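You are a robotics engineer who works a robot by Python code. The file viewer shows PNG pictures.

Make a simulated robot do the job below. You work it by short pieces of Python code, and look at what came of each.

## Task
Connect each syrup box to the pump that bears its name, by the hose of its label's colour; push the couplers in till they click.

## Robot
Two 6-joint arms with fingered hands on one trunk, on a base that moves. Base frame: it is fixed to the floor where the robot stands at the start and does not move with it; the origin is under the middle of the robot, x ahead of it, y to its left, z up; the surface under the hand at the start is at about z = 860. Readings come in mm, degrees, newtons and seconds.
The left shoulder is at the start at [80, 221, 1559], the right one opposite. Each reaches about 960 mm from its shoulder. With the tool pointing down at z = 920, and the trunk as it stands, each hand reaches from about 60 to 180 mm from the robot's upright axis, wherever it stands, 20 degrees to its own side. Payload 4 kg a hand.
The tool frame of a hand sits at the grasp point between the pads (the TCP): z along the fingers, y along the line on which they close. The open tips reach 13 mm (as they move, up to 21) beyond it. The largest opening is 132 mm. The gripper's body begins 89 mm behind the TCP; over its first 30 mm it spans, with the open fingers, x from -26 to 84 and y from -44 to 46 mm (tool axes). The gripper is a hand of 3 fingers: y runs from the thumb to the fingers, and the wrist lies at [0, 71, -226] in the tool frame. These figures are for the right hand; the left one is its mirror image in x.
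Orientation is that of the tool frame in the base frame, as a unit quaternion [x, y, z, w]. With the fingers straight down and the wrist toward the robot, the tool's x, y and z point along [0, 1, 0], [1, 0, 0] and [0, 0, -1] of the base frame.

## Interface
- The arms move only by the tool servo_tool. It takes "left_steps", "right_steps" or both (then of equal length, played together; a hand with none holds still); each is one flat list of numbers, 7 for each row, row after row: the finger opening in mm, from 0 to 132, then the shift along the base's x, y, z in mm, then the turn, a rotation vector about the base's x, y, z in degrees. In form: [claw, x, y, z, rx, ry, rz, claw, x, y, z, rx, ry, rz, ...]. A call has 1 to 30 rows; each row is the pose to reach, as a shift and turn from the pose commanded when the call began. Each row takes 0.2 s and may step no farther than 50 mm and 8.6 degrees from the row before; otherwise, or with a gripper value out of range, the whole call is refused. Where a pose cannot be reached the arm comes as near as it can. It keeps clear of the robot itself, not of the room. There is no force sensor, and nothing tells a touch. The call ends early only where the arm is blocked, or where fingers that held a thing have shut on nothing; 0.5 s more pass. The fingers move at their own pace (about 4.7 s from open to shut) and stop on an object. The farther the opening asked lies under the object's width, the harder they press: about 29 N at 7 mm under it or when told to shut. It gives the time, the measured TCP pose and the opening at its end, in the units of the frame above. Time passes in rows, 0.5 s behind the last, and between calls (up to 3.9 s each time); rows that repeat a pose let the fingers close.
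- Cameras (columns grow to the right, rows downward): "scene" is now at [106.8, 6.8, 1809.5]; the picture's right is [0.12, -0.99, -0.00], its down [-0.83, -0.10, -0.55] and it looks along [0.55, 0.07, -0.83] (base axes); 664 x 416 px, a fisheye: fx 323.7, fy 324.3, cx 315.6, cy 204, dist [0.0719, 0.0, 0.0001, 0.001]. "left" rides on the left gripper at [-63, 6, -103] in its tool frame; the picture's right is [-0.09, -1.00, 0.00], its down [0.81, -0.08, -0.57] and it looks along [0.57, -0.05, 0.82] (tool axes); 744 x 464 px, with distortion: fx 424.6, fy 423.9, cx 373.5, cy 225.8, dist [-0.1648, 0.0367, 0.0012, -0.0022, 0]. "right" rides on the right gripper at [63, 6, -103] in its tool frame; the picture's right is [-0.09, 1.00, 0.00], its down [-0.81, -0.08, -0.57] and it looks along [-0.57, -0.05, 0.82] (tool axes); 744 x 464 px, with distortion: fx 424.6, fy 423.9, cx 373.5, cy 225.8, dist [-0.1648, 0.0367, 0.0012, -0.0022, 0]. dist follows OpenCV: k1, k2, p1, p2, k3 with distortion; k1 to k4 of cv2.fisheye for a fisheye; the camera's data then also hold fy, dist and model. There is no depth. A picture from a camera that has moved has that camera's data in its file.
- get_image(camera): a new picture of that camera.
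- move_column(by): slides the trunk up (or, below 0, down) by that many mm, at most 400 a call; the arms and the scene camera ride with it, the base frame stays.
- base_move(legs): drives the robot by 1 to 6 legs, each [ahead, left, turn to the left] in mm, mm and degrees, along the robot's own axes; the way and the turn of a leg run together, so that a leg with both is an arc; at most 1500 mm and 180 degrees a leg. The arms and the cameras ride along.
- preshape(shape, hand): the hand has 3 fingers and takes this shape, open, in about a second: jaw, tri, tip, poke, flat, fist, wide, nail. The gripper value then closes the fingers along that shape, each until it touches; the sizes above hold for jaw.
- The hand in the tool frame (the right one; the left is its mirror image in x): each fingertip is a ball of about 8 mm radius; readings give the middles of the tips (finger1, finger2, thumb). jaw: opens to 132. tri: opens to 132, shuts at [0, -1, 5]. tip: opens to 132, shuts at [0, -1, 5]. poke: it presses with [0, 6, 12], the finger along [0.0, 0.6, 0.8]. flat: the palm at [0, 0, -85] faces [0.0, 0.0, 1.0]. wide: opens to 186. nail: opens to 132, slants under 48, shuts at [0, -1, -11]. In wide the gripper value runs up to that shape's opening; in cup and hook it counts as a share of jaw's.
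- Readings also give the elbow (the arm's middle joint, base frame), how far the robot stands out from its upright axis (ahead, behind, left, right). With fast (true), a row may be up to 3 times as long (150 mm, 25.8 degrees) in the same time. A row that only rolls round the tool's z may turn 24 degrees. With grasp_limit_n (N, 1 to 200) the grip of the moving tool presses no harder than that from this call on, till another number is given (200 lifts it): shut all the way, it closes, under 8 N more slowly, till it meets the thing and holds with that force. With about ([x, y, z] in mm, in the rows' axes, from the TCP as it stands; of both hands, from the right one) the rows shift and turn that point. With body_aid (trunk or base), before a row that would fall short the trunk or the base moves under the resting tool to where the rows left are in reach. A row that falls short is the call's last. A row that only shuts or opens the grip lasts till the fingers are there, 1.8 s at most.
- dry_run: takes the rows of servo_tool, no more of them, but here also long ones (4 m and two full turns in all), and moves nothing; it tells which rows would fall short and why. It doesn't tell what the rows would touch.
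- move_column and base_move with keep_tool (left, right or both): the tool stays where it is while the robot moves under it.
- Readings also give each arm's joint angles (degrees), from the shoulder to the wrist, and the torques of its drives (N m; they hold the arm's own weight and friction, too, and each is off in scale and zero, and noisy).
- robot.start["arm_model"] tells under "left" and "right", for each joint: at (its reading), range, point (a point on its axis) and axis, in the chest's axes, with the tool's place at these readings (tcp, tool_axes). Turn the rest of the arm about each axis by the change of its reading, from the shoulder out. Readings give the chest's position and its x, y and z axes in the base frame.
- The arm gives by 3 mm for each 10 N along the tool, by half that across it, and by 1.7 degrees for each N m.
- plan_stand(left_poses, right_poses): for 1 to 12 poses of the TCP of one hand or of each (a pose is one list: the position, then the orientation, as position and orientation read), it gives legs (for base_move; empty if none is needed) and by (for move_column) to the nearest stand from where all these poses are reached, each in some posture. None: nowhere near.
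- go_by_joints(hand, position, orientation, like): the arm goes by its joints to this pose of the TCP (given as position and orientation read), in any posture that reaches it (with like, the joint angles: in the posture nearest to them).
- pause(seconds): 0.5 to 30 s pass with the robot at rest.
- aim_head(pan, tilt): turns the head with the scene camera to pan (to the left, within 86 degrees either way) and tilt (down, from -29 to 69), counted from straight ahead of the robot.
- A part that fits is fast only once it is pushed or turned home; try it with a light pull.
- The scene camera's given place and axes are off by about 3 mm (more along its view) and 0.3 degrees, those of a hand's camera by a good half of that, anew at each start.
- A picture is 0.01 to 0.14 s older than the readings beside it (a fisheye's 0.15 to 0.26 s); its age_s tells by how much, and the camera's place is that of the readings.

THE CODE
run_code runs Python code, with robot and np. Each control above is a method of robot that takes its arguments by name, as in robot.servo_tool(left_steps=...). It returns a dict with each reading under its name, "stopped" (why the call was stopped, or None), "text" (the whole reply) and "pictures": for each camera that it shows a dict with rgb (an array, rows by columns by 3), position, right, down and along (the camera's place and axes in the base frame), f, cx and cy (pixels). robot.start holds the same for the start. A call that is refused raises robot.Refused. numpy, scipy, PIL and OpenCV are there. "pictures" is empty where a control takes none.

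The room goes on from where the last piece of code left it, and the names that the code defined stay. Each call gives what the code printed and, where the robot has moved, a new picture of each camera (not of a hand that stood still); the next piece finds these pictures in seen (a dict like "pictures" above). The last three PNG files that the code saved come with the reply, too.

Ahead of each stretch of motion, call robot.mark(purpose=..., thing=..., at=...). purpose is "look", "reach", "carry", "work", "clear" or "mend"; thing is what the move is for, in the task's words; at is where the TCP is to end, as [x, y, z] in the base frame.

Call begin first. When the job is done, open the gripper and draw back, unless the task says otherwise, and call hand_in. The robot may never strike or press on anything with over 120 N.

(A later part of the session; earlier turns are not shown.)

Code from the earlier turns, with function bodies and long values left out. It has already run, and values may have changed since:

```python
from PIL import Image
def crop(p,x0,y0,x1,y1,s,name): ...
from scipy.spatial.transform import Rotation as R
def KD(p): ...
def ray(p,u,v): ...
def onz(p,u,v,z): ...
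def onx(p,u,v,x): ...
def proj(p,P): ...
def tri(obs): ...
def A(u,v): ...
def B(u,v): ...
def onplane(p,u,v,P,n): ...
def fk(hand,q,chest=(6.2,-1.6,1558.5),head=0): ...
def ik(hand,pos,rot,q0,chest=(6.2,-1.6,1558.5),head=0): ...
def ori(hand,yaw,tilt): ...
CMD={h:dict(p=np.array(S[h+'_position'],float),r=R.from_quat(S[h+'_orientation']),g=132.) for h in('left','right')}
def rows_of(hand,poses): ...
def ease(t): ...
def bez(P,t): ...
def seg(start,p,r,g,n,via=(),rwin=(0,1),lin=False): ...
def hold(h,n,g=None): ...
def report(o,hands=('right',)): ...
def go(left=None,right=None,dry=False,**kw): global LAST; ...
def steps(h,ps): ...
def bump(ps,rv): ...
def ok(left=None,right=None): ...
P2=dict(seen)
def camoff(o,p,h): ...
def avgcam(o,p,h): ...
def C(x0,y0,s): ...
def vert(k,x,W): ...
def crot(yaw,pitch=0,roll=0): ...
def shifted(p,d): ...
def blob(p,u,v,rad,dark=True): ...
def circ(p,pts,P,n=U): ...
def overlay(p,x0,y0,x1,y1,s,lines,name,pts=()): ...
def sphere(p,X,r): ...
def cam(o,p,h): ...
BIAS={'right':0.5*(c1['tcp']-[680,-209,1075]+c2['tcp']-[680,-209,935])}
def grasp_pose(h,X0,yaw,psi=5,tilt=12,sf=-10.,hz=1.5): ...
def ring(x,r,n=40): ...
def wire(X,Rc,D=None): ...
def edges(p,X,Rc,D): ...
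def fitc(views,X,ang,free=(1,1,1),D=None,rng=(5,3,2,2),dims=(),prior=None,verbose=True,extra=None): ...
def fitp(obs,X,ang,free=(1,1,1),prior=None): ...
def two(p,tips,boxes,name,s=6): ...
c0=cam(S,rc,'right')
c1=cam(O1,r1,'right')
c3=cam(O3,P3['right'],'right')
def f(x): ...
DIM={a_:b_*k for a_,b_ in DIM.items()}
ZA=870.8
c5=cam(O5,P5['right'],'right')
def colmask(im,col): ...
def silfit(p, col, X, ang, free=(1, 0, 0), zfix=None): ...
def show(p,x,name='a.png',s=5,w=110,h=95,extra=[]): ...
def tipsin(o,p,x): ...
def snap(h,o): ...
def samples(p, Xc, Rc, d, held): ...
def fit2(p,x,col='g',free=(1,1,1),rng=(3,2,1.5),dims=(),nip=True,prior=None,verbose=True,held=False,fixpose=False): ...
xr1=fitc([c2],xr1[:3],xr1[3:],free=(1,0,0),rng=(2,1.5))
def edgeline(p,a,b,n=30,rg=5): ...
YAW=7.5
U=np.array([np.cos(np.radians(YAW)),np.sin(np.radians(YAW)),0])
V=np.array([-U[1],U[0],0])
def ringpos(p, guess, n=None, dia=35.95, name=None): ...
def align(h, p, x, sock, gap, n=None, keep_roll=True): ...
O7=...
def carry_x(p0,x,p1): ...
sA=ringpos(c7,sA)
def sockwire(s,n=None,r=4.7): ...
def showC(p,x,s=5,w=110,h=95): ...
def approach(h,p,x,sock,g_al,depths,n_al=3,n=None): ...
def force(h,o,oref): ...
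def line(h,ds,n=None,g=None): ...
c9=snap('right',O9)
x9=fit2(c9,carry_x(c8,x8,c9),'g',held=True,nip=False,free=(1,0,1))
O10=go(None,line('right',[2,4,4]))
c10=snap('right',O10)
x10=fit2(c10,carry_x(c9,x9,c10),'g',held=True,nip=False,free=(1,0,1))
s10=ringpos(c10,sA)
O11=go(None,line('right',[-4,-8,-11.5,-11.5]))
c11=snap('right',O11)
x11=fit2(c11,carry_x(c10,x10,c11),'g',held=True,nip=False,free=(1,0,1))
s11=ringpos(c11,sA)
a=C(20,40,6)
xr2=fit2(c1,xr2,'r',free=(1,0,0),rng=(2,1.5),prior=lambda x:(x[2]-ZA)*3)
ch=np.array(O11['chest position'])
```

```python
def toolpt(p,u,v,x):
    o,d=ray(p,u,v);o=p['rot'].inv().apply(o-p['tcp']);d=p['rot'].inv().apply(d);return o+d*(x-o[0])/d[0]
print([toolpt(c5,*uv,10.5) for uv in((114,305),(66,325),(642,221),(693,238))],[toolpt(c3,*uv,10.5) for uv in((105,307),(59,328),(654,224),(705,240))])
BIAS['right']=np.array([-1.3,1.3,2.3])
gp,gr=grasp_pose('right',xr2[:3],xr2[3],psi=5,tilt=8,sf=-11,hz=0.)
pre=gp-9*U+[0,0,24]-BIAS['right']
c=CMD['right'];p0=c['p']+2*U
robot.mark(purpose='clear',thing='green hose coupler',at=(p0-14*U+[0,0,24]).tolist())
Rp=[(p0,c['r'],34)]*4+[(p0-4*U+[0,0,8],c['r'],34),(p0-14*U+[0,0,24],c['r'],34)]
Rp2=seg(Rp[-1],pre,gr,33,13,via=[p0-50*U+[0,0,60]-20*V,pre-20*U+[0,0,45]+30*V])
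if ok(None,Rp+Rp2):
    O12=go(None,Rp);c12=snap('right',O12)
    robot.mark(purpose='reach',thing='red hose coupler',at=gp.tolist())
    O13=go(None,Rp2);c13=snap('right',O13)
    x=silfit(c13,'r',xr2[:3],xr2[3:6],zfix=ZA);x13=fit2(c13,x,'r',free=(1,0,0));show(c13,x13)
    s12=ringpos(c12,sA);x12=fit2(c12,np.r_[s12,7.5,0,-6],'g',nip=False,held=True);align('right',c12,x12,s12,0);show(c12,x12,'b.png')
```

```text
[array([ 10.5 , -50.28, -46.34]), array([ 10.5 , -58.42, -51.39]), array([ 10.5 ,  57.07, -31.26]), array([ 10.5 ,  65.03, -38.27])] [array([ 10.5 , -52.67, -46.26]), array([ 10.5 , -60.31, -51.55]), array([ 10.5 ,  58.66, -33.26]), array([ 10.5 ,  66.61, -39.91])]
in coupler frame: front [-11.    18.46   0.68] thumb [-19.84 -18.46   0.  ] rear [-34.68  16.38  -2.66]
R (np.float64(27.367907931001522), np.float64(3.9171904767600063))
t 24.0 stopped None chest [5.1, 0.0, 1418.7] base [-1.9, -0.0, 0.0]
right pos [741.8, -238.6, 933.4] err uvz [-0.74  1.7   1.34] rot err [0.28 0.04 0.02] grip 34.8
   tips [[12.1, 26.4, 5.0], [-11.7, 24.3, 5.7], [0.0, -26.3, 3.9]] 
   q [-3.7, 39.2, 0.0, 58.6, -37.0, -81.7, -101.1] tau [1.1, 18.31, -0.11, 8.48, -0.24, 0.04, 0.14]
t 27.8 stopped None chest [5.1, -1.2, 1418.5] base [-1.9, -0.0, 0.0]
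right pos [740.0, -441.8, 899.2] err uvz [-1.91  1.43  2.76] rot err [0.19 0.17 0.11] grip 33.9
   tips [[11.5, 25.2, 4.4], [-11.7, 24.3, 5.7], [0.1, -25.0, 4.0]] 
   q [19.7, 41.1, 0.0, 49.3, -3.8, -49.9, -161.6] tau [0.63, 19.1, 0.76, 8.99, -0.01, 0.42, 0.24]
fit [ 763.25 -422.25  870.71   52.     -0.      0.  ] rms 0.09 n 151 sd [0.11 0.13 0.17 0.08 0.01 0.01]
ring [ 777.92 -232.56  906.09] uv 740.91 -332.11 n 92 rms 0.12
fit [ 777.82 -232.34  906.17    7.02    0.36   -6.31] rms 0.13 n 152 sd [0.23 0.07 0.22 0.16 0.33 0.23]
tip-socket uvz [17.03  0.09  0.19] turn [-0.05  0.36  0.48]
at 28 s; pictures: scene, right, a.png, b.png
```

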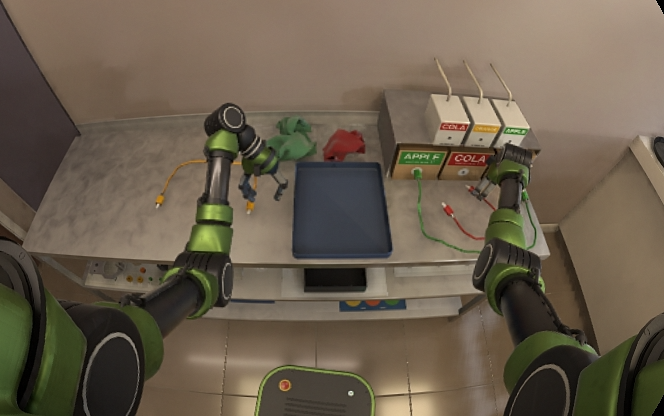

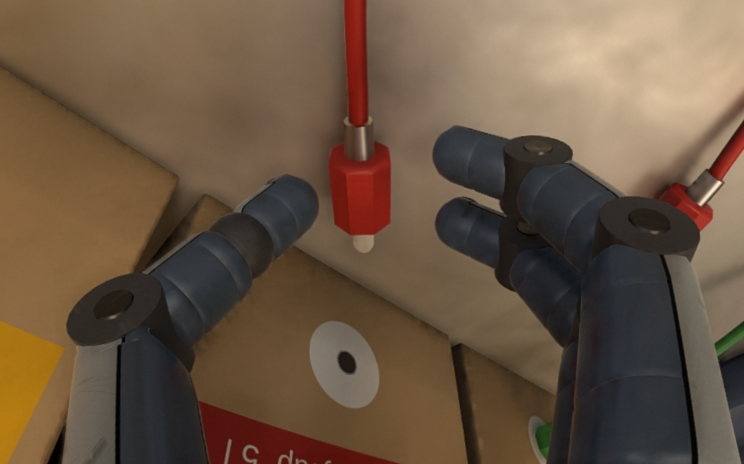

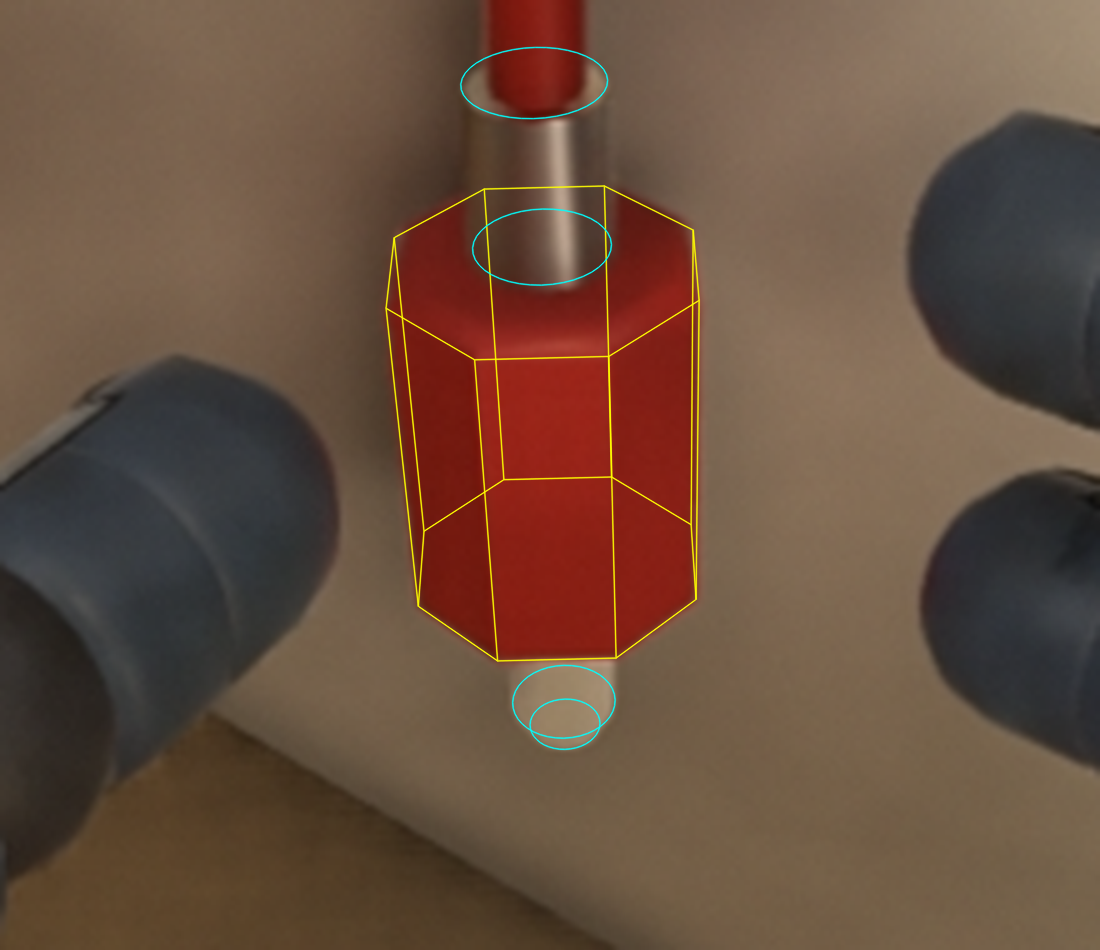

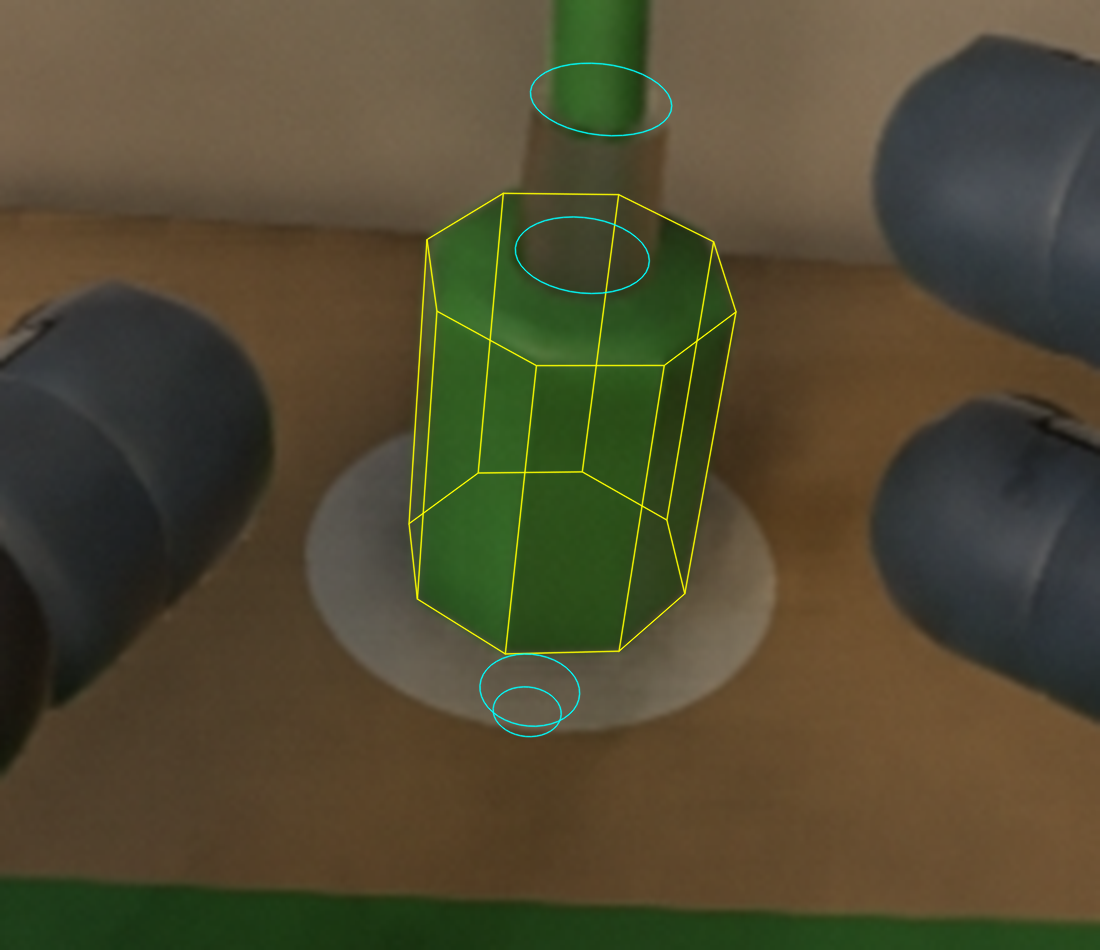

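```python
sC=ringpos(c13,onplane(c13,347,363,sA,U))
def down_and_shut(h,p,x,psi=5,g=None):
    X=x[:3].copy();X[2]=0.5*(X[2]+ZA)
    gp,gr=grasp_pose(h,X,x[3],psi=psi,tilt=8,sf=-10.7,hz=-0.2)
    b=0.65*(p['tcp']-CMD[h]['p'])+0.35*BIAS[h];g=CMD[h]['g'] if g is None else g
    ps=seg(CMD[h],gp-b,gr,g,5,via=[gp-b+[0,0,12]])
    return gp,ps+[(gp-b,gr,0)]*2
gp,Rp=down_and_shut('right',c13,x13)
if ok(None,Rp):
    robot.mark(purpose='reach',thing='red hose coupler',at=gp.tolist())
    O14=go(None,Rp);c14=snap('right',O14)
    x=silfit(c14,'r',x13[:3],x13[3:6],zfix=ZA);x14=fit2(c14,x,'r',held=True);tipsin(O14,c14,x14);show(c14,x14)
```

```text
ring [ 797.63 -391.15  905.8 ] uv 739.75 -491.92 n 120 rms 0.09
in coupler frame: front [-10.7   18.46   0.48] thumb [-19.54 -18.46  -0.2 ] rear [-34.38  16.38  -2.86]
R (np.float64(6.7955992889328956), np.float64(0.23022482004632175))
t 30.7 stopped None chest [4.7, -0.8, 1418.5] base [-1.9, -0.0, 0.0]
right pos [750.8, -437.8, 874.4] err uvz [0.11 2.74 2.14] rot err [ 0.16  0.4  -0.25] grip 15.1
   tips [[12.0, 15.1, 4.8], [-11.9, 17.6, 5.8], [-0.1, -13.1, 3.0]] 
   q [19.2, 44.9, 0.0, 38.3, -4.3, -43.0, -161.0] tau [1.48, 18.28, 0.22, 7.3, 0.05, 0.46, 0.08]
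fit [ 763.61 -420.72  870.16   46.93    0.03   -3.88] rms 0.21 n 155 sd [0.17 0.23 0.24 0.11 0.12 0.26]
  tip [-35.03  10.32  -1.99]
  tip [-12.    16.83   0.32]
  tip [-18.65 -15.49   1.25]
at 31 s; pictures: scene, right, a.png
```

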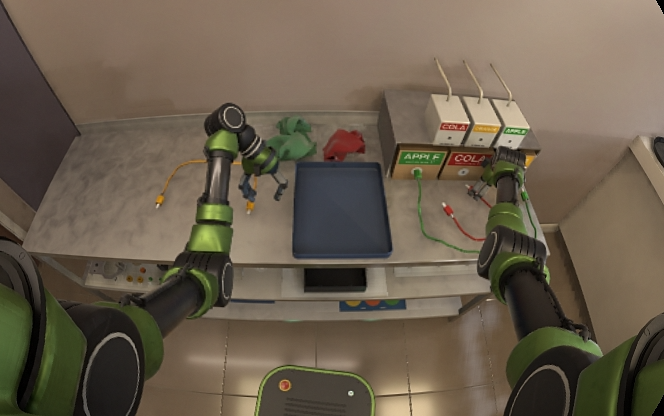

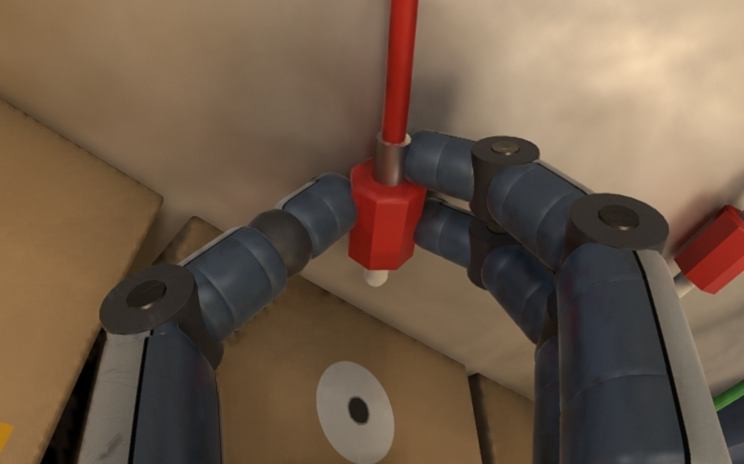

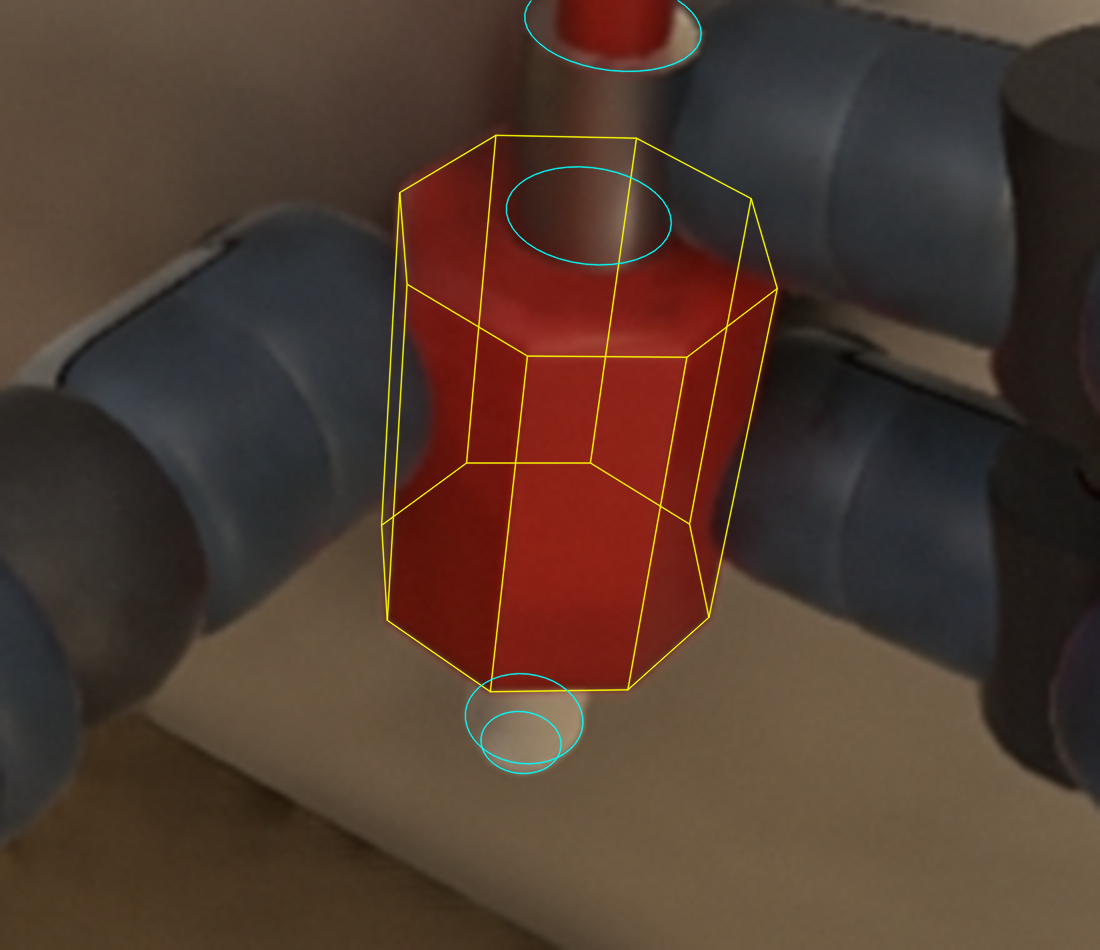

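```python
def tip_path(h,p,x,ps):
    tl=p['rot'].inv().apply(x[:3]+crot(*x[3:6]).apply([DIM['nl'],0,0])-p['tcp'])
    return np.array([a+BIAS[h]+r.apply(tl) for a,r,g in ps])
tp,tr_=align('right',c14,x14,sC,5);tp=tp+(c14['tcp']-CMD['right']['p']-BIAS['right'])
Rp=seg(CMD['right'],tp,tr_,0,9,via=[CMD['right']['p']+[0,0,28]-4*U,tp-10*U],rwin=(.05,.95))
T=tip_path('right',c14,x14,Rp);print(T@U,T[:,2])
if ok(None,Rp) and (T@U).max()<737:
    robot.mark(purpose='carry',thing='red hose coupler to the COLA box',at=(tp+BIAS['right']).tolist())
    O15=go(None,Rp);c15=snap('right',O15)
    x15=fit2(c15,carry_x(c14,x14,c15),'r',held=True);s15=ringpos(c15,sC);align('right',c15,x15,s15,0);tipsin(O15,c15,x15);show(c15,x15,extra=sockwire(s15))
```

```text
tip-socket uvz [-24.38 -14.01 -35.63] turn [ -0.     0.03 -39.43]
[713.88 714.89 716.8  719.54 722.89 726.52 730.   732.91 734.75] [875.28 882.27 889.62 896.03 900.78 903.76 905.26 905.8  905.89]
R (np.float64(9.869191403739915), np.float64(6.425954208093764))
t 33.2 stopped None chest [5.3, -0.9, 1418.5] base [-1.9, -0.0, 0.0]
right pos [755.4, -400.6, 908.9] err uvz [-0.73  0.29  1.09] rot err [0.12 0.1  0.19] grip 14.9
   tips [[12.4, 15.9, 5.4], [-11.9, 17.6, 5.8], [-0.1, -13.1, 3.0]] 
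   q [11.0, 44.5, 0.0, 44.9, -34.1, -65.7, -108.2] tau [0.19, 19.71, -0.28, 8.86, -0.08, 0.13, 0.12]
fit [ 776.71 -394.05  904.08    7.69    1.01   -4.81] rms 0.25 n 136 sd [0.31 0.08 0.25 0.13 0.26 0.29]
ring [ 797.29 -391.93  905.51] uv 739.31 -492.65 n 96 rms 0.1
tip-socket uvz [-3.58  0.65 -1.13] turn [-0.13  1.   -0.19]
  tip [-35.93  10.73  -1.48]
  tip [-12.43  16.62   1.06]
  tip [-18.92 -15.72   2.24]
at 33 s; pictures: scene, right, a.png
```

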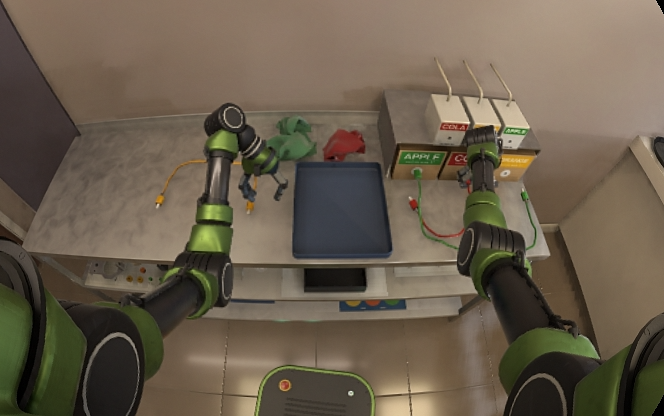

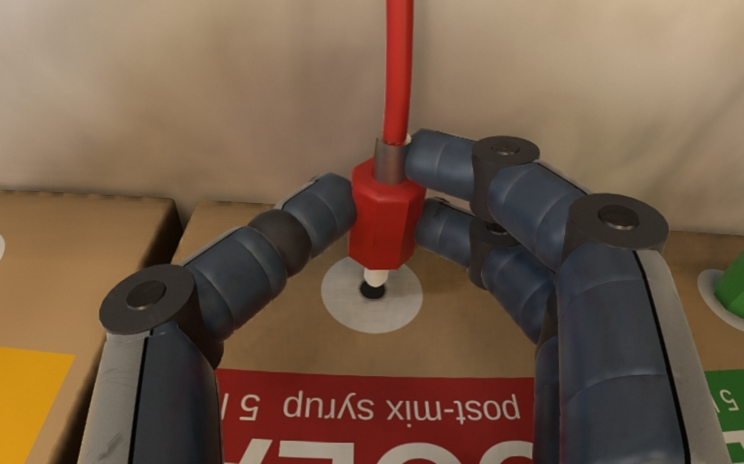

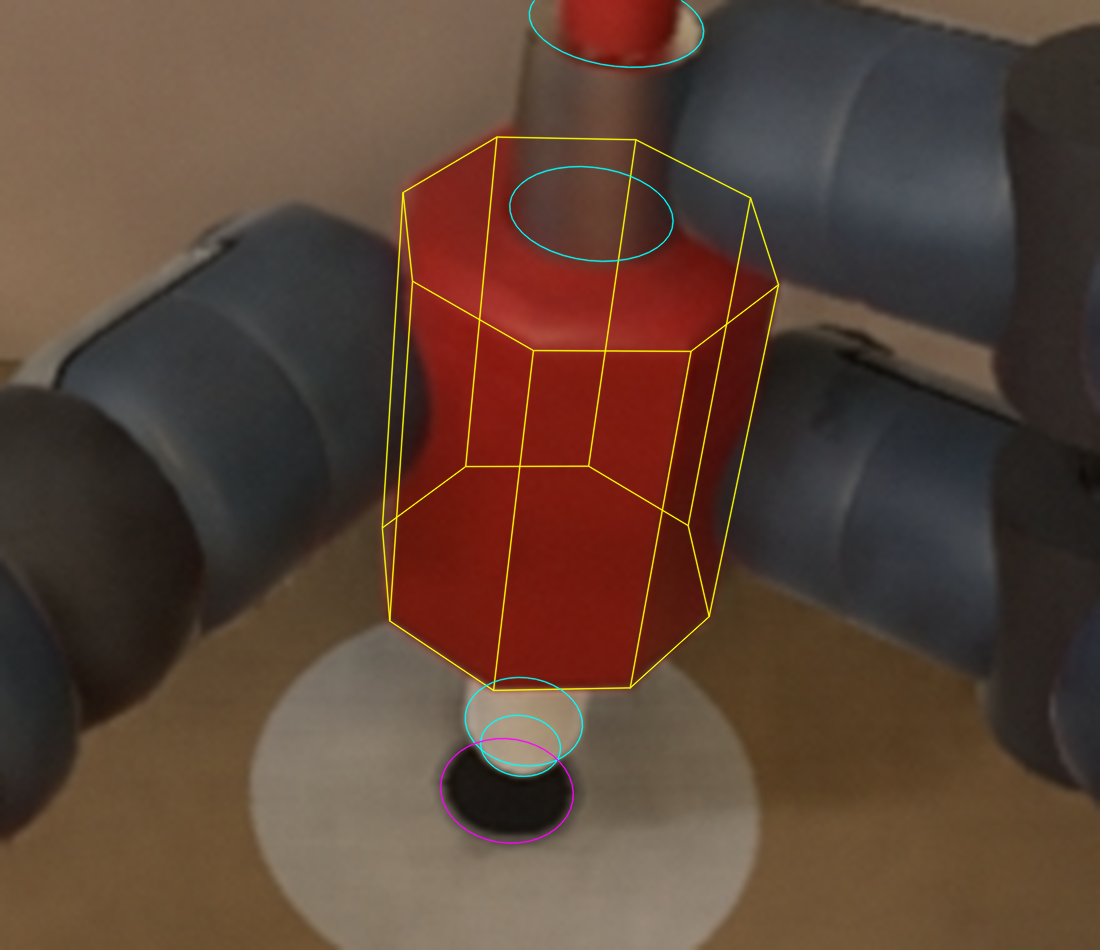

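```python
def scene(n=6):
    ps=[robot.get_image(camera='scene')['pictures']['scene'] for i in range(n)];q=dict(ps[0]);q['rgb']=np.mean([p['rgb'] for p in ps],0).round().astype(np.uint8);return q
s15_=scene();crop(s15_,380,155,490,265,9,'a.png')
def uvz(X): X=np.array(X);return np.stack([X@U,X@V,X[...,2]],-1)
print(uvz(onz(s15_,412,202,871)),proj(s15_,sA),proj(P2['scene'],xr1[:3]))
```

```text
[ 641.58 -305.96  871.  ] [[416.85 169.71]] [[446.46 204.97]]
at 33 s; pictures: a.png
```

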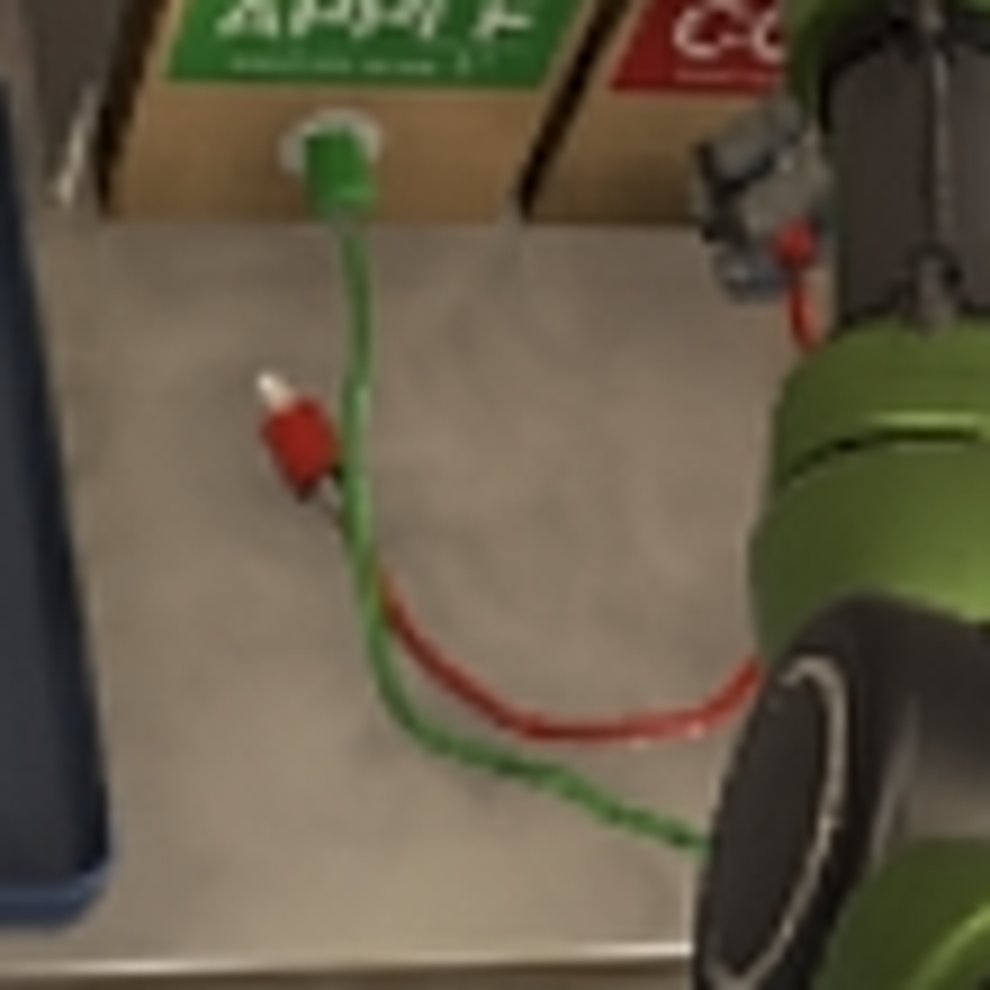

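```python
overlay(c13,620,100,744,260,5,wire(xr1[:3],crot(*xr1[3:6])),'t.jpg');i1=np.array(Image.open('t.jpg'))
overlay(c14,620,160,744,320,5,wire(xr1[:3],crot(*xr1[3:6])),'t.jpg');i2=np.array(Image.open('t.jpg'))
Image.fromarray(np.hstack([i1,i2])).save('a.png')
a=C(380,80,6)
red0=np.array([onz(P2['scene'],*a(*uv),865) for uv in[(600,700),(650,745),(695,795),(714,850),(705,890),(680,940),(630,955),(575,957),(510,920),(470,875),(438,825)]]);print(uvz(red0)[:,:2].round().tolist(),np.linalg.norm(np.diff(red0,axis=0),axis=1).sum())
gr0=np.array([onz(c0,*uv,865) for uv in[(582,69),(500,81),(420,86),(350,104),(290,141),(245,168),(231,195),(240,235),(252,270),(255,310),(265,350),(292,385),(315,430),(335,462)]]+[onz(P2['scene'],*a(*uv),865) for uv in[(700,1058),(785,1060),(850,1035),(918,995),(930,910),(895,825),(873,735)]]);print(uvz(gr0)[:,:2].round().tolist(),np.linalg.norm(np.diff(gr0,axis=0),axis=1).sum())
a=C(380,155,9)
red1=np.array([onz(s15_,*a(*uv),868) for uv in[(265,378),(282,408),(318,480),(340,515),(385,590),(440,670),(530,728),(620,733),(710,712),(755,665)]]);print(uvz(red1)[:,:2].round().tolist())
gr1=np.array([onz(s15_,*a(*uv),z) for uv,z in[((345,215),906),((360,290),903),((353,420),895),((357,520),885),((375,600),875),((385,690),868),((425,742),865),((540,775),865),((620,815),865),((700,845),865)]]);print(uvz(gr1).round().tolist())
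Image.fromarray(np.vstack([c12['rgb'],c15['rgb']])).save('b.png')
im=np.hstack([P2['scene']['rgb'][160:270,380:560],s15_['rgb'][160:270,380:560]]);Image.fromarray(im).resize((1440,440),Image.LANCZOS).save('c.png')
```

```text
[[666.0, -547.0], [636.0, -568.0], [604.0, -586.0], [570.0, -586.0], [546.0, -572.0], [518.0, -548.0], [511.0, -517.0], [511.0, -485.0], [533.0, -455.0], [559.0, -439.0], [589.0, -429.0]] 334.9917283192576
[[657.0, -298.0], [621.0, -297.0], [587.0, -292.0], [556.0, -294.0], [525.0, -304.0], [500.0, -312.0], [487.0, -324.0], [482.0, -348.0], [479.0, -373.0], [468.0, -403.0], [459.0, -440.0], [463.0, -482.0], [459.0, -547.0], [459.0, -608.0], [453.0, -540.0], [448.0, -589.0], [460.0, -632.0], [479.0, -684.0], [529.0, -712.0], [582.0, -709.0], [641.0, -719.0]] 852.4990203491602
[[664.0, -301.0], [651.0, -305.0], [622.0, -312.0], [608.0, -318.0], [579.0, -328.0], [548.0, -341.0], [526.0, -367.0], [523.0, -399.0], [530.0, -432.0], [547.0, -453.0]]
[[705.0, -328.0, 906.0], [675.0, -328.0, 903.0], [628.0, -319.0, 895.0], [595.0, -316.0, 885.0], [571.0, -321.0, 875.0], [541.0, -321.0, 868.0], [524.0, -332.0, 865.0], [510.0, -369.0, 865.0], [495.0, -393.0, 865.0], [483.0, -419.0, 865.0]]
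at 33 s; pictures: a.png, b.png, c.png
```

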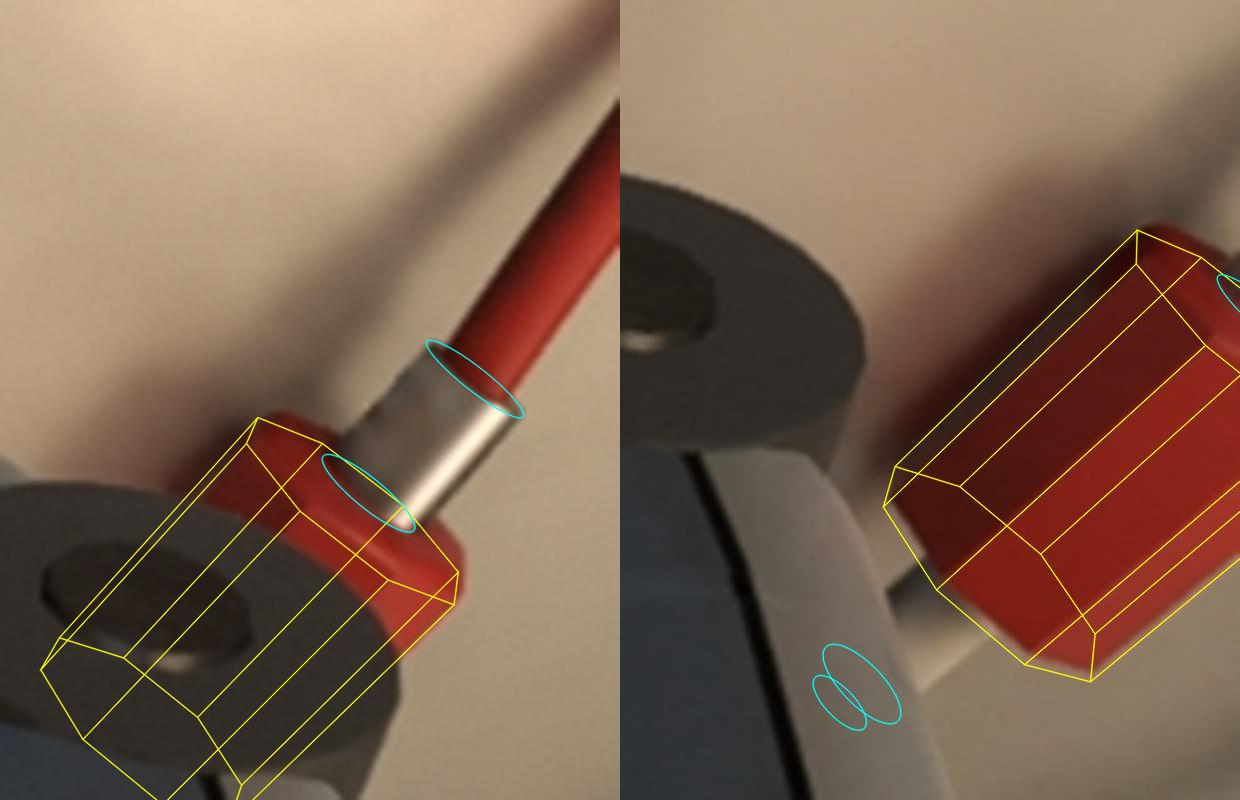

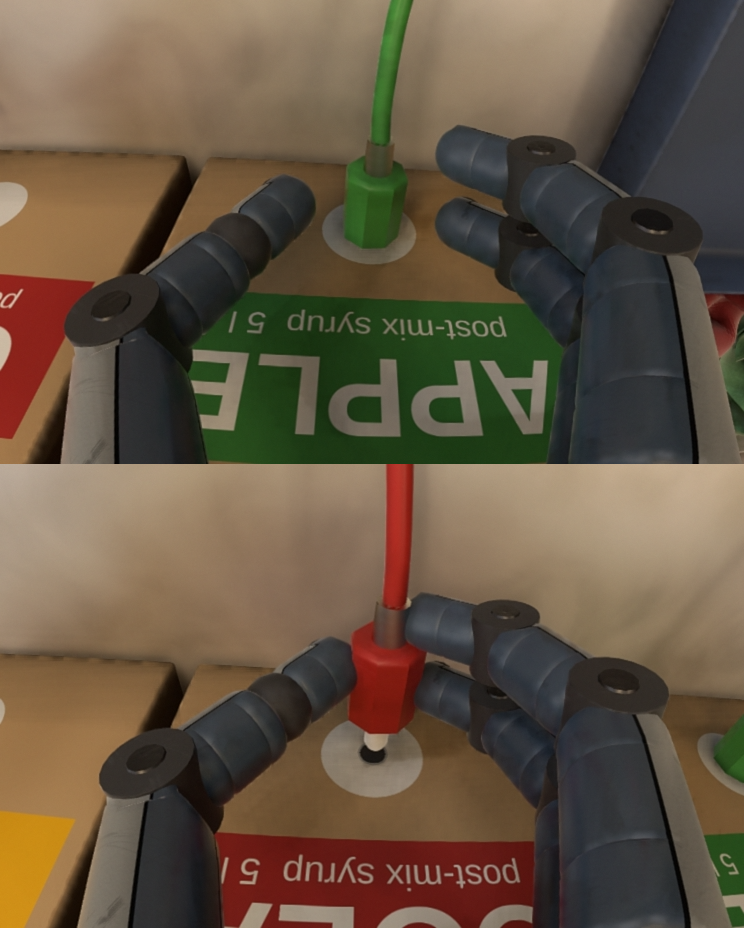

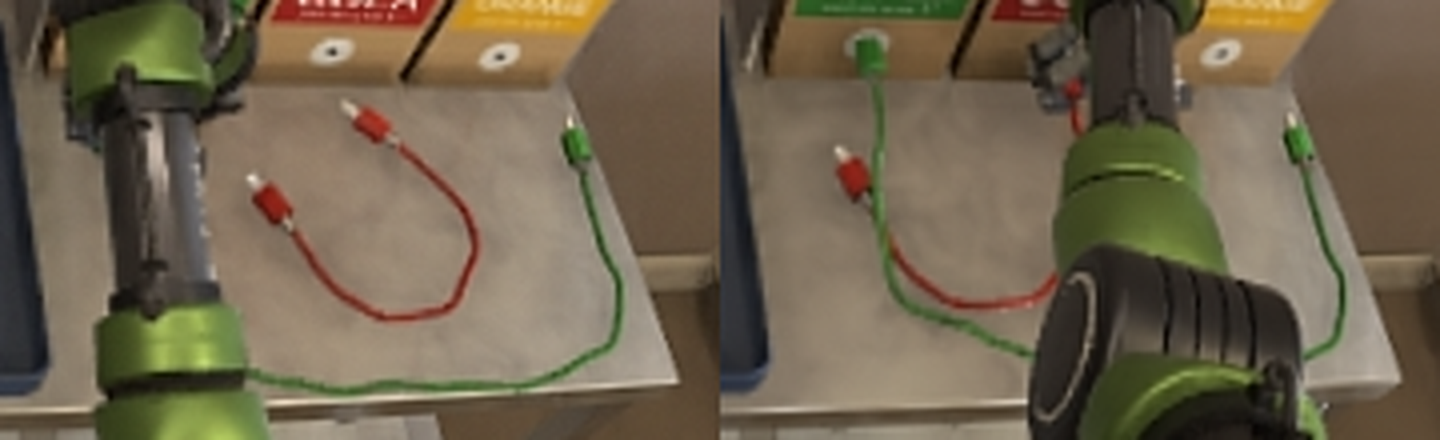

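```python
import copy,time
def skew(v): return np.array([[0,-v[2],v[1]],[v[2],0,-v[0]],[-v[1],v[0],0]])
class Rod:
    def __init__(s,P,EI,mu,mc):
        # P: nodes in (u,v,z): front face, ferrule end, hose..., ferrule end, front face
        P=np.array(P,float);s.e0=np.diff(P,axis=0);s.n=len(s.e0);s.p0=P[0].copy();s.R=R.identity(s.n);L=np.linalg.norm(s.e0,axis=1);Lh=L.copy();Lh[[0,-1]]=0
        s.k=EI/np.maximum((Lh[:-1]+Lh[1:])/2,Lh[1:-1].mean());w=Lh.copy();w[[0,-1]]=mc;s.w=np.r_[w/2,0]+np.r_[0,w/2]
        s.zf=np.full(s.n+1,864.);s.zf[[0,1,-2,-1]]=870.8;s.mu=mu;s.wall=np.full(s.n+1,736.);s.wall[-1]=724
    def nodes(s): e=s.R.apply(s.e0);return np.vstack([s.p0,s.p0+np.cumsum(e,0)]),e
    def step(s,p0=None,R0=None,pins=(),rots=(),it=40):
        prev,_=s.nodes()
        if p0 is not None: s.p0=np.array(p0,float)
        if R0 is not None: q=s.R.as_quat();q[0]=R0.as_quat();s.R=R.from_quat(q)
        n=s.n;Nn=getattr(s,'Nn',s.w.copy())
        Dm=np.zeros((n-1,n));Dm[np.arange(n-1),np.arange(n-1)]=-1;Dm[np.arange(n-1),np.arange(1,n)]=1;Hk=np.kron(Dm.T@(s.k[:,None]*Dm),np.eye(3))
        low=np.kron(np.tril(np.ones((n+1,n)),-1),np.ones((3,3)))
        for _ in range(it):
            P,e=s.nodes();J=np.tile(np.hstack([-skew(v) for v in e]),(n+1,1))*low
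            phi=(s.R[1:]*s.R[:-1].inv()).as_rotvec();g=(Dm.T@(s.k[:,None]*phi)).ravel()
            on=(P[:,0]>440)&(P[:,1]>-750);pen=np.clip(s.zf-P[:,2],0,None)*on*(P[:,2]>840);kc=150.;Nn=.6*Nn+.4*kc*pen
            d=(P-prev)[:,:2];cf=s.mu*Nn/np.sqrt((d**2).sum(1)+.01)
            F=np.zeros_like(P);K=np.zeros_like(P);F[:,2]=s.w-kc*pen;K[:,2]=kc*((s.zf-P[:,2]>-.3)&on&(P[:,2]>840));F[:,:2]=cf[:,None]*d;K[:,:2]=cf[:,None]
            pw=np.clip(P[:,0]-s.wall,0,None)*(P[:,1]<-240);pw[0]=0
            for j,X in pins: F[j]+=300*(P[j]-X);K[j]+=300;pw[j]=0
            F[:,0]+=kc*pw;K[:,0]+=kc*(pw>0);K+=.3
            g=g+J.T@F.ravel();H=Hk+J.T@(K.ravel()[:,None]*J)+np.eye(3*n)*s.k.mean()*.2
            for j,Rt in rots: g[3*j:3*j+3]+=1e7*(s.R[j]*Rt.inv()).as_rotvec();H[3*j:3*j+3,3*j:3*j+3]+=1e7*np.eye(3)
            dx=np.r_[np.zeros(3),-np.linalg.solve(H[3:,3:],g[3:])].reshape(-1,3);dx*=min(1,.15/np.abs(dx).max())
            s.R=R.from_rotvec(dx)*s.R
        s.Nn=Nn;return s.nodes()[0]
def cpl(x): X=uvz(x[:3]);d=crot(x[3]-YAW).apply([1,0,0]);X[2]=870.8;return [X,X-40*d]
off=np.r_[(cpl(x13)[1]-uvz(red0[0]))[:2]+(cpl(xr1)[1]-uvz(red0[-1]))[:2],0]/2;print('scene offset',off)
H0=uvz(red0[1:-1])+off;H0[:,2]=870.8
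RED=np.vstack([cpl(x13),H0,cpl(xr1)[::-1]])
obs_=uvz(red1)+off;tgt={12:obs_[1],10:obs_[4],9:obs_[5],8:obs_[6],7:obs_[7],6:obs_[8]}
tgt={12:obs_[1],11:obs_[3],10:obs_[4],9:obs_[5],8:obs_[6],7:obs_[7],6:obs_[8]}
def run_carry(EI,mu,mc):
    r=Rod(RED,EI,mu,mc);r.step();p1=uvz(x15[:3])
    for t in np.linspace(0,1,16)[1:]:
        r.step(bez([RED[0],RED[0]+[-4,0,28],p1-[10,0,0],p1],t),R.from_euler('z',-44.3*t,degrees=True),it=25)
    return r
t0=time.time();res=[]
for EI in(1e5,2e5,4e5,8e5):
    for mu in(.3,.6,1.):
        for mc in(80,250):
            r=run_carry(EI,mu,mc);P=r.nodes()[0];e=np.sqrt(np.mean([((P[j]-X)[:2]**2).sum() for j,X in tgt.items()]));res.append((e,EI,mu,mc));print(EI,mu,mc,round(e,1),P[-1],P[6])
print(time.time()-t0,tgt[12],tgt[6])
```

```text
scene offset [ 5.69 -1.85  0.  ]
100000.0 0.3 80 115.1 [ 628.75 -415.87  870.6 ] [ 532.69 -546.51  863.75]
100000.0 0.3 250 115.1 [ 628.89 -415.87  870.03] [ 532.69 -546.48  863.75]
100000.0 0.6 80 115.3 [ 628.8  -415.88  870.6 ] [ 531.61 -547.2   863.74]
100000.0 0.6 250 115.3 [ 628.9  -415.88  870.03] [ 531.61 -547.18  863.74]
100000.0 1.0 80 115.4 [ 628.82 -415.89  870.6 ] [ 530.6  -547.65  863.74]
100000.0 1.0 250 117.6 [ 612.99 -425.96  834.84] [ 530.55 -547.69  863.74]
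200000.0 0.3 80 114.2 [ 628.68 -415.96  870.64] [ 531.45 -544.84  863.7 ]
200000.0 0.3 250 118.0 [ 579.53 -430.48  795.23] [ 528.84 -538.46  863.64]
200000.0 0.6 80 115.2 [ 628.79 -415.83  870.64] [ 531.03 -546.87  863.68]
200000.0 0.6 250 119.4 [ 579.32 -429.41  795.36] [ 530.03 -542.48  863.64]
200000.0 1.0 80 115.4 [ 628.83 -415.84  870.64] [ 530.07 -547.49  863.67]
200000.0 1.0 250 120.1 [ 578.75 -428.14  795.47] [ 529.88 -544.72  863.63]
400000.0 0.3 80 109.6 [ 630.63 -421.76  870.7 ] [ 527.17 -535.84  863.5 ]
400000.0 0.3 250 199.5 [ 527.27 -535.87  662.45] [ 526.11 -543.98  860.48]
400000.0 0.6 80 113.7 [ 628.77 -416.16  870.7 ] [ 529.83 -544.17  863.51]
400000.0 0.6 250 199.2 [ 528.45 -535.88  662.37] [ 526.89 -544.07  860.47]
400000.0 1.0 80 114.9 [ 628.74 -415.77  870.7 ] [ 529.72 -546.49  863.51]
400000.0 1.0 250 199.3 [ 527.88 -535.77  662.4 ] [ 526.49 -543.93  860.48]
800000.0 0.3 80 89.3 [ 628.44 -406.5   870.76] [ 520.7  -512.09  863.7 ]
800000.0 0.3 250 171.7 [ 515.01 -497.4   697.84] [ 517.48 -523.28  886.84]
800000.0 0.6 80 109.5 [ 630.91 -422.44  870.75] [ 526.3  -535.63  863.71]
800000.0 0.6 250 167.5 [ 536.82 -501.94  697.83] [ 526.8  -530.01  887.88]
800000.0 1.0 80 113.5 [ 629.21 -417.19  870.75] [ 529.45 -543.76  863.73]
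800000.0 1.0 250 145.8 [ 539.   -469.39  729.95] [ 533.61 -544.18  879.62]
2.334165573120117 [ 657.11 -306.8   868.  ] [ 535.29 -434.33  868.  ]
at 33 s; pictures: none, as the robot has not moved
```

```python
def step(s,p0=None,R0=None,pins=(),rots=(),it=40):
    prev,_=s.nodes()
    if p0 is not None: s.p0=np.array(p0,float)
    if R0 is not None: q=s.R.as_quat();q[0]=R0.as_quat();s.R=R.from_quat(q)
    n=s.n;Nn=getattr(s,'Nn',s.w.copy())
    Dm=np.zeros((n-1,n));Dm[np.arange(n-1),np.arange(n-1)]=-1;Dm[np.arange(n-1),np.arange(1,n)]=1;Hk=np.kron(Dm.T@(s.k[:,None]*Dm),np.eye(3))
    low=np.kron(np.tril(np.ones((n+1,n)),-1),np.ones((3,3)))
    t0=s.e0/np.linalg.norm(s.e0,axis=1)[:,None];cr=np.cross(t0[:-1],t0[1:]);pre=R.from_rotvec((1-s.mem)*cr*(np.arcsin(np.clip(np.linalg.norm(cr,axis=1),1e-9,1))/np.clip(np.linalg.norm(cr,axis=1),1e-9,1))[:,None])
    for _ in range(it):
        P,e=s.nodes();J=np.tile(np.hstack([-skew(v) for v in e]),(n+1,1))*low
        phi=(s.R[1:]*pre*s.R[:-1].inv()).as_rotvec();g=(Dm.T@(s.k[:,None]*phi)).ravel()
        zz=(s.zf-P[:,2])/.5;kc=3*s.w;Nz=kc*.5*np.logaddexp(0,zz);Nn=.7*Nn+.3*np.minimum(Nz,6*s.w)
        d=(P-prev)[:,:2];cf=s.mu*Nn/np.sqrt((d**2).sum(1)+.0025)
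        F=np.zeros_like(P);K=np.zeros_like(P);F[:,2]=s.w-Nz;K[:,2]=kc/(1+np.clip(-zz,0,None));F[:,:2]=cf[:,None]*d;K[:,:2]=cf[:,None]
        pw=np.clip(P[:,0]-s.wall,0,None)*(P[:,1]<-240);pw[0]=0
        for j,X in pins: F[j]+=300*(P[j]-X);K[j]+=300;pw[j]=0
        F[:,0]+=100*pw;K[:,0]+=100*(pw>0);K+=.1
        g=g+J.T@F.ravel();H=Hk+J.T@(K.ravel()[:,None]*J)+np.eye(3*n)*(s.k.mean()*.1+1e4)
        for j,Rt in rots: g[3*j:3*j+3]+=1e7*(s.R[j]*Rt.inv()).as_rotvec();H[3*j:3*j+3,3*j:3*j+3]+=1e7*np.eye(3)
        dx=np.r_[np.zeros(3),-np.linalg.solve(H[3:,3:],g[3:])].reshape(-1,3);dx*=min(1,.15/np.abs(dx).max())
        s.R=R.from_rotvec(dx)*s.R
    s.Nn=Nn;return s.nodes()[0]
Rod.step=step
def run_carry(EI,mu,mc,mem):
    r=Rod(RED,EI,mu,mc);r.mem=mem
    for _ in range(3): r.step()
    r.drift=np.abs(r.nodes()[0]-RED)[:,:2].max();p1=uvz(x15[:3])
    for t in list(np.linspace(0,1,16)[1:])+[1,1]:
        r.step(bez([RED[0],RED[0]+[-4,0,28],p1-[10,0,0],p1],t),R.from_euler('z',-44.3*t,degrees=True),it=35)
    return r
res=[]
for EI in(2e5,4e5,8e5,1.6e6,3.2e6,6e6):
    for mu in(.15,.3,.6,1.):
        for mc in(25,80,200):
            for mem in(1,.8,.5,0):
                r=run_carry(EI,mu,mc,mem);P=r.nodes()[0];e=np.sqrt(np.mean([((P[j]-X)[:2]**2).sum() for j,X in tgt.items()]));res.append((round(e,1),EI,mu,mc,mem,round(r.drift,1),P[-1].round(),P[6].round()))
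for x in sorted(res,key=lambda x:x[0]+x[5])[:22]: print(*x)
```

```text
17.2 3200000.0 0.6 25 1 0.2 [ 643. -324.  874.] [ 527. -447.  869.]
18.0 6000000.0 1.0 25 1 0.2 [ 671. -328.  875.] [ 535. -430.  874.]
21.6 6000000.0 1.0 80 1 0.1 [ 667. -342.  874.] [ 531. -438.  874.]
24.9 1600000.0 0.3 25 1 0.2 [ 634. -325.  874.] [ 525. -454.  865.]
25.1 1600000.0 0.15 200 1 0.2 [ 674. -346.  871.] [ 535. -435.  865.]
25.8 1600000.0 0.15 80 1 0.1 [ 681. -332.  872.] [ 540. -426.  865.]
25.8 3200000.0 0.6 80 1 0.1 [ 649. -342.  873.] [ 526. -453.  870.]
27.7 3200000.0 0.3 200 1 0.1 [ 678. -347.  872.] [ 536. -432.  869.]
29.3 800000.0 0.15 25 1 0.3 [ 630. -327.  873.] [ 525. -458.  864.]
30.4 3200000.0 0.3 80 1 0.1 [ 686. -334.  873.] [ 541. -423.  869.]
29.1 6000000.0 0.6 200 0.8 1.4 [ 613. -297.  873.] [ 524. -449.  873.]
30.4 1600000.0 0.3 80 1 0.2 [ 643. -343.  872.] [ 525. -458.  865.]
32.1 6000000.0 0.6 200 1 0.1 [ 683. -352.  873.] [ 537. -429.  874.]
32.8 1600000.0 0.15 25 1 0.2 [ 689. -331.  874.] [ 544. -420.  865.]
34.4 800000.0 0.15 80 1 0.2 [ 640. -346.  872.] [ 524. -462.  864.]
36.4 6000000.0 0.6 80 1 0.1 [ 692. -339.  874.] [ 543. -419.  873.]
36.6 6000000.0 1.0 200 0.8 1.1 [ 630. -337.  873.] [ 520. -464.  874.]
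38.6 3200000.0 0.3 25 1 0.2 [ 695. -334.  874.] [ 546. -417.  869.]
36.2 3200000.0 0.3 200 0.8 2.7 [ 603. -294.  872.] [ 523. -452.  869.]
40.4 6000000.0 1.0 200 1 0.1 [ 664. -375.  873.] [ 526. -452.  876.]
39.6 1600000.0 0.15 200 0.8 2.6 [ 599. -295.  871.] [ 523. -454.  865.]
45.6 6000000.0 0.6 25 1 0.2 [ 703. -340.  875.] [ 548. -413.  873.]
at 33 s; pictures: none, as the robot has not moved
```

```python
PAR=[(3.2e6,.6,25,1),(6e6,1.,50,1),(1.6e6,.2,80,1),(3.2e6,.4,150,.9)]
def yawof(P,end=-1): d=P[-1]-P[-2] if end==-1 else P[0]-P[1];return round(np.degrees(np.arctan2(d[1],d[0])))
for par in PAR:
    r=run_carry(*par);p1=r.p0.copy()
    for t in(5,10,15,21): P=r.step(p1+[t,0,0])
    print(par,'inserted',P[-1].round(),yawof(P))
    for j,dv in[(9,(0,-80)),(9,(0,-140)),(9,(-50,-120)),(8,(0,-120)),(8,(-10,-180)),(10,(-40,-100)),(10,(30,-120))]:
        q=copy.deepcopy(r);X=P[j].copy()
        for t in list(np.linspace(0,1,10)[1:]): Q=q.step(pins=[(j,X+t*np.r_[dv,0])])
        Q1=Q[-1].round()
        for _ in range(8): Q=q.step()
        print('   ',j,dv,Q1,'->',Q[-1].round(),yawof(Q))
```

```text
(3200000.0, 0.6, 25, 1) inserted [ 650. -306.  874.] 27
    9 (0, -80) [ 656. -402.  875.] -> [ 690. -336.  874.] 9
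    9 (0, -140) [ 652. -451.  875.] -> [ 704. -345.  874.] 3
    9 (-50, -120) [ 572. -391.  874.] -> [ 648. -317.  874.] 26
    8 (0, -120) [ 638. -410.  875.] -> [ 694. -338.  874.] 8
    8 (-10, -180) [ 570. -434.  875.] -> [ 670. -325.  874.] 18
    10 (-40, -100) [ 607. -398.  874.] -> [ 660. -321.  874.] 22
    10 (30, -120) [ 675. -488.  876.] -> [ 716. -355.  874.] -3
(6000000.0, 1.0, 50, 1) inserted [ 677. -318.  874.] 16
    9 (0, -80) [ 681. -416.  875.] -> [ 722. -362.  874.] -8
    9 (0, -140) [ 680. -472.  874.] -> [ 726. -412.  875.] -32
    9 (-50, -120) [ 610. -401.  874.] -> [ 693. -336.  874.] 8
    8 (0, -120) [ 669. -421.  878.] -> [ 724. -367.  874.] -10
    8 (-10, -180) [ 613. -435.  877.] -> [ 716. -355.  874.] -4
    10 (-40, -100) [ 637. -413.  874.] -> [ 702. -343.  874.] 3
    10 (30, -120) [ 679. -508.  875.] -> [ 726. -392.  875.] -22
(1600000.0, 0.2, 80, 1) inserted [ 674. -316.  872.] 17
    9 (0, -80) [ 677. -415.  872.] -> [ 716. -355.  872.] -4
    9 (0, -140) [ 676. -469.  872.] -> [ 724. -365.  872.] -10
    9 (-50, -120) [ 605. -401.  872.] -> [ 675. -326.  872.] 16
    8 (0, -120) [ 665. -420.  872.] -> [ 718. -356.  872.] -5
    8 (-10, -180) [ 610. -438.  872.] -> [ 694. -336.  872.] 8
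    10 (-40, -100) [ 633. -413.  872.] -> [ 689. -334.  872.] 10
    10 (30, -120) [ 682. -504.  872.] -> [ 724. -371.  872.] -12
(3200000.0, 0.4, 150, 0.9) inserted [ 638. -302.  872.] 32
    9 (0, -80) [ 638. -382.  872.] -> [ 668. -321.  872.] 19
    9 (0, -140) [ 630. -431.  873.] -> [ 683. -329.  872.] 13
    9 (-50, -120) [ 551. -386.  872.] -> [ 585. -306.  872.] 49
    8 (0, -120) [ 609. -394.  873.] -> [ 656. -316.  872.] 24
    8 (-10, -180) [ 544. -434.  872.] -> [ 604. -307.  872.] 43
    10 (-40, -100) [ 590. -389.  872.] -> [ 621. -308.  872.] 37
    10 (30, -120) [ 674. -469.  873.] -> [ 715. -352.  872.] -2
at 33 s; pictures: none, as the robot has not moved
```

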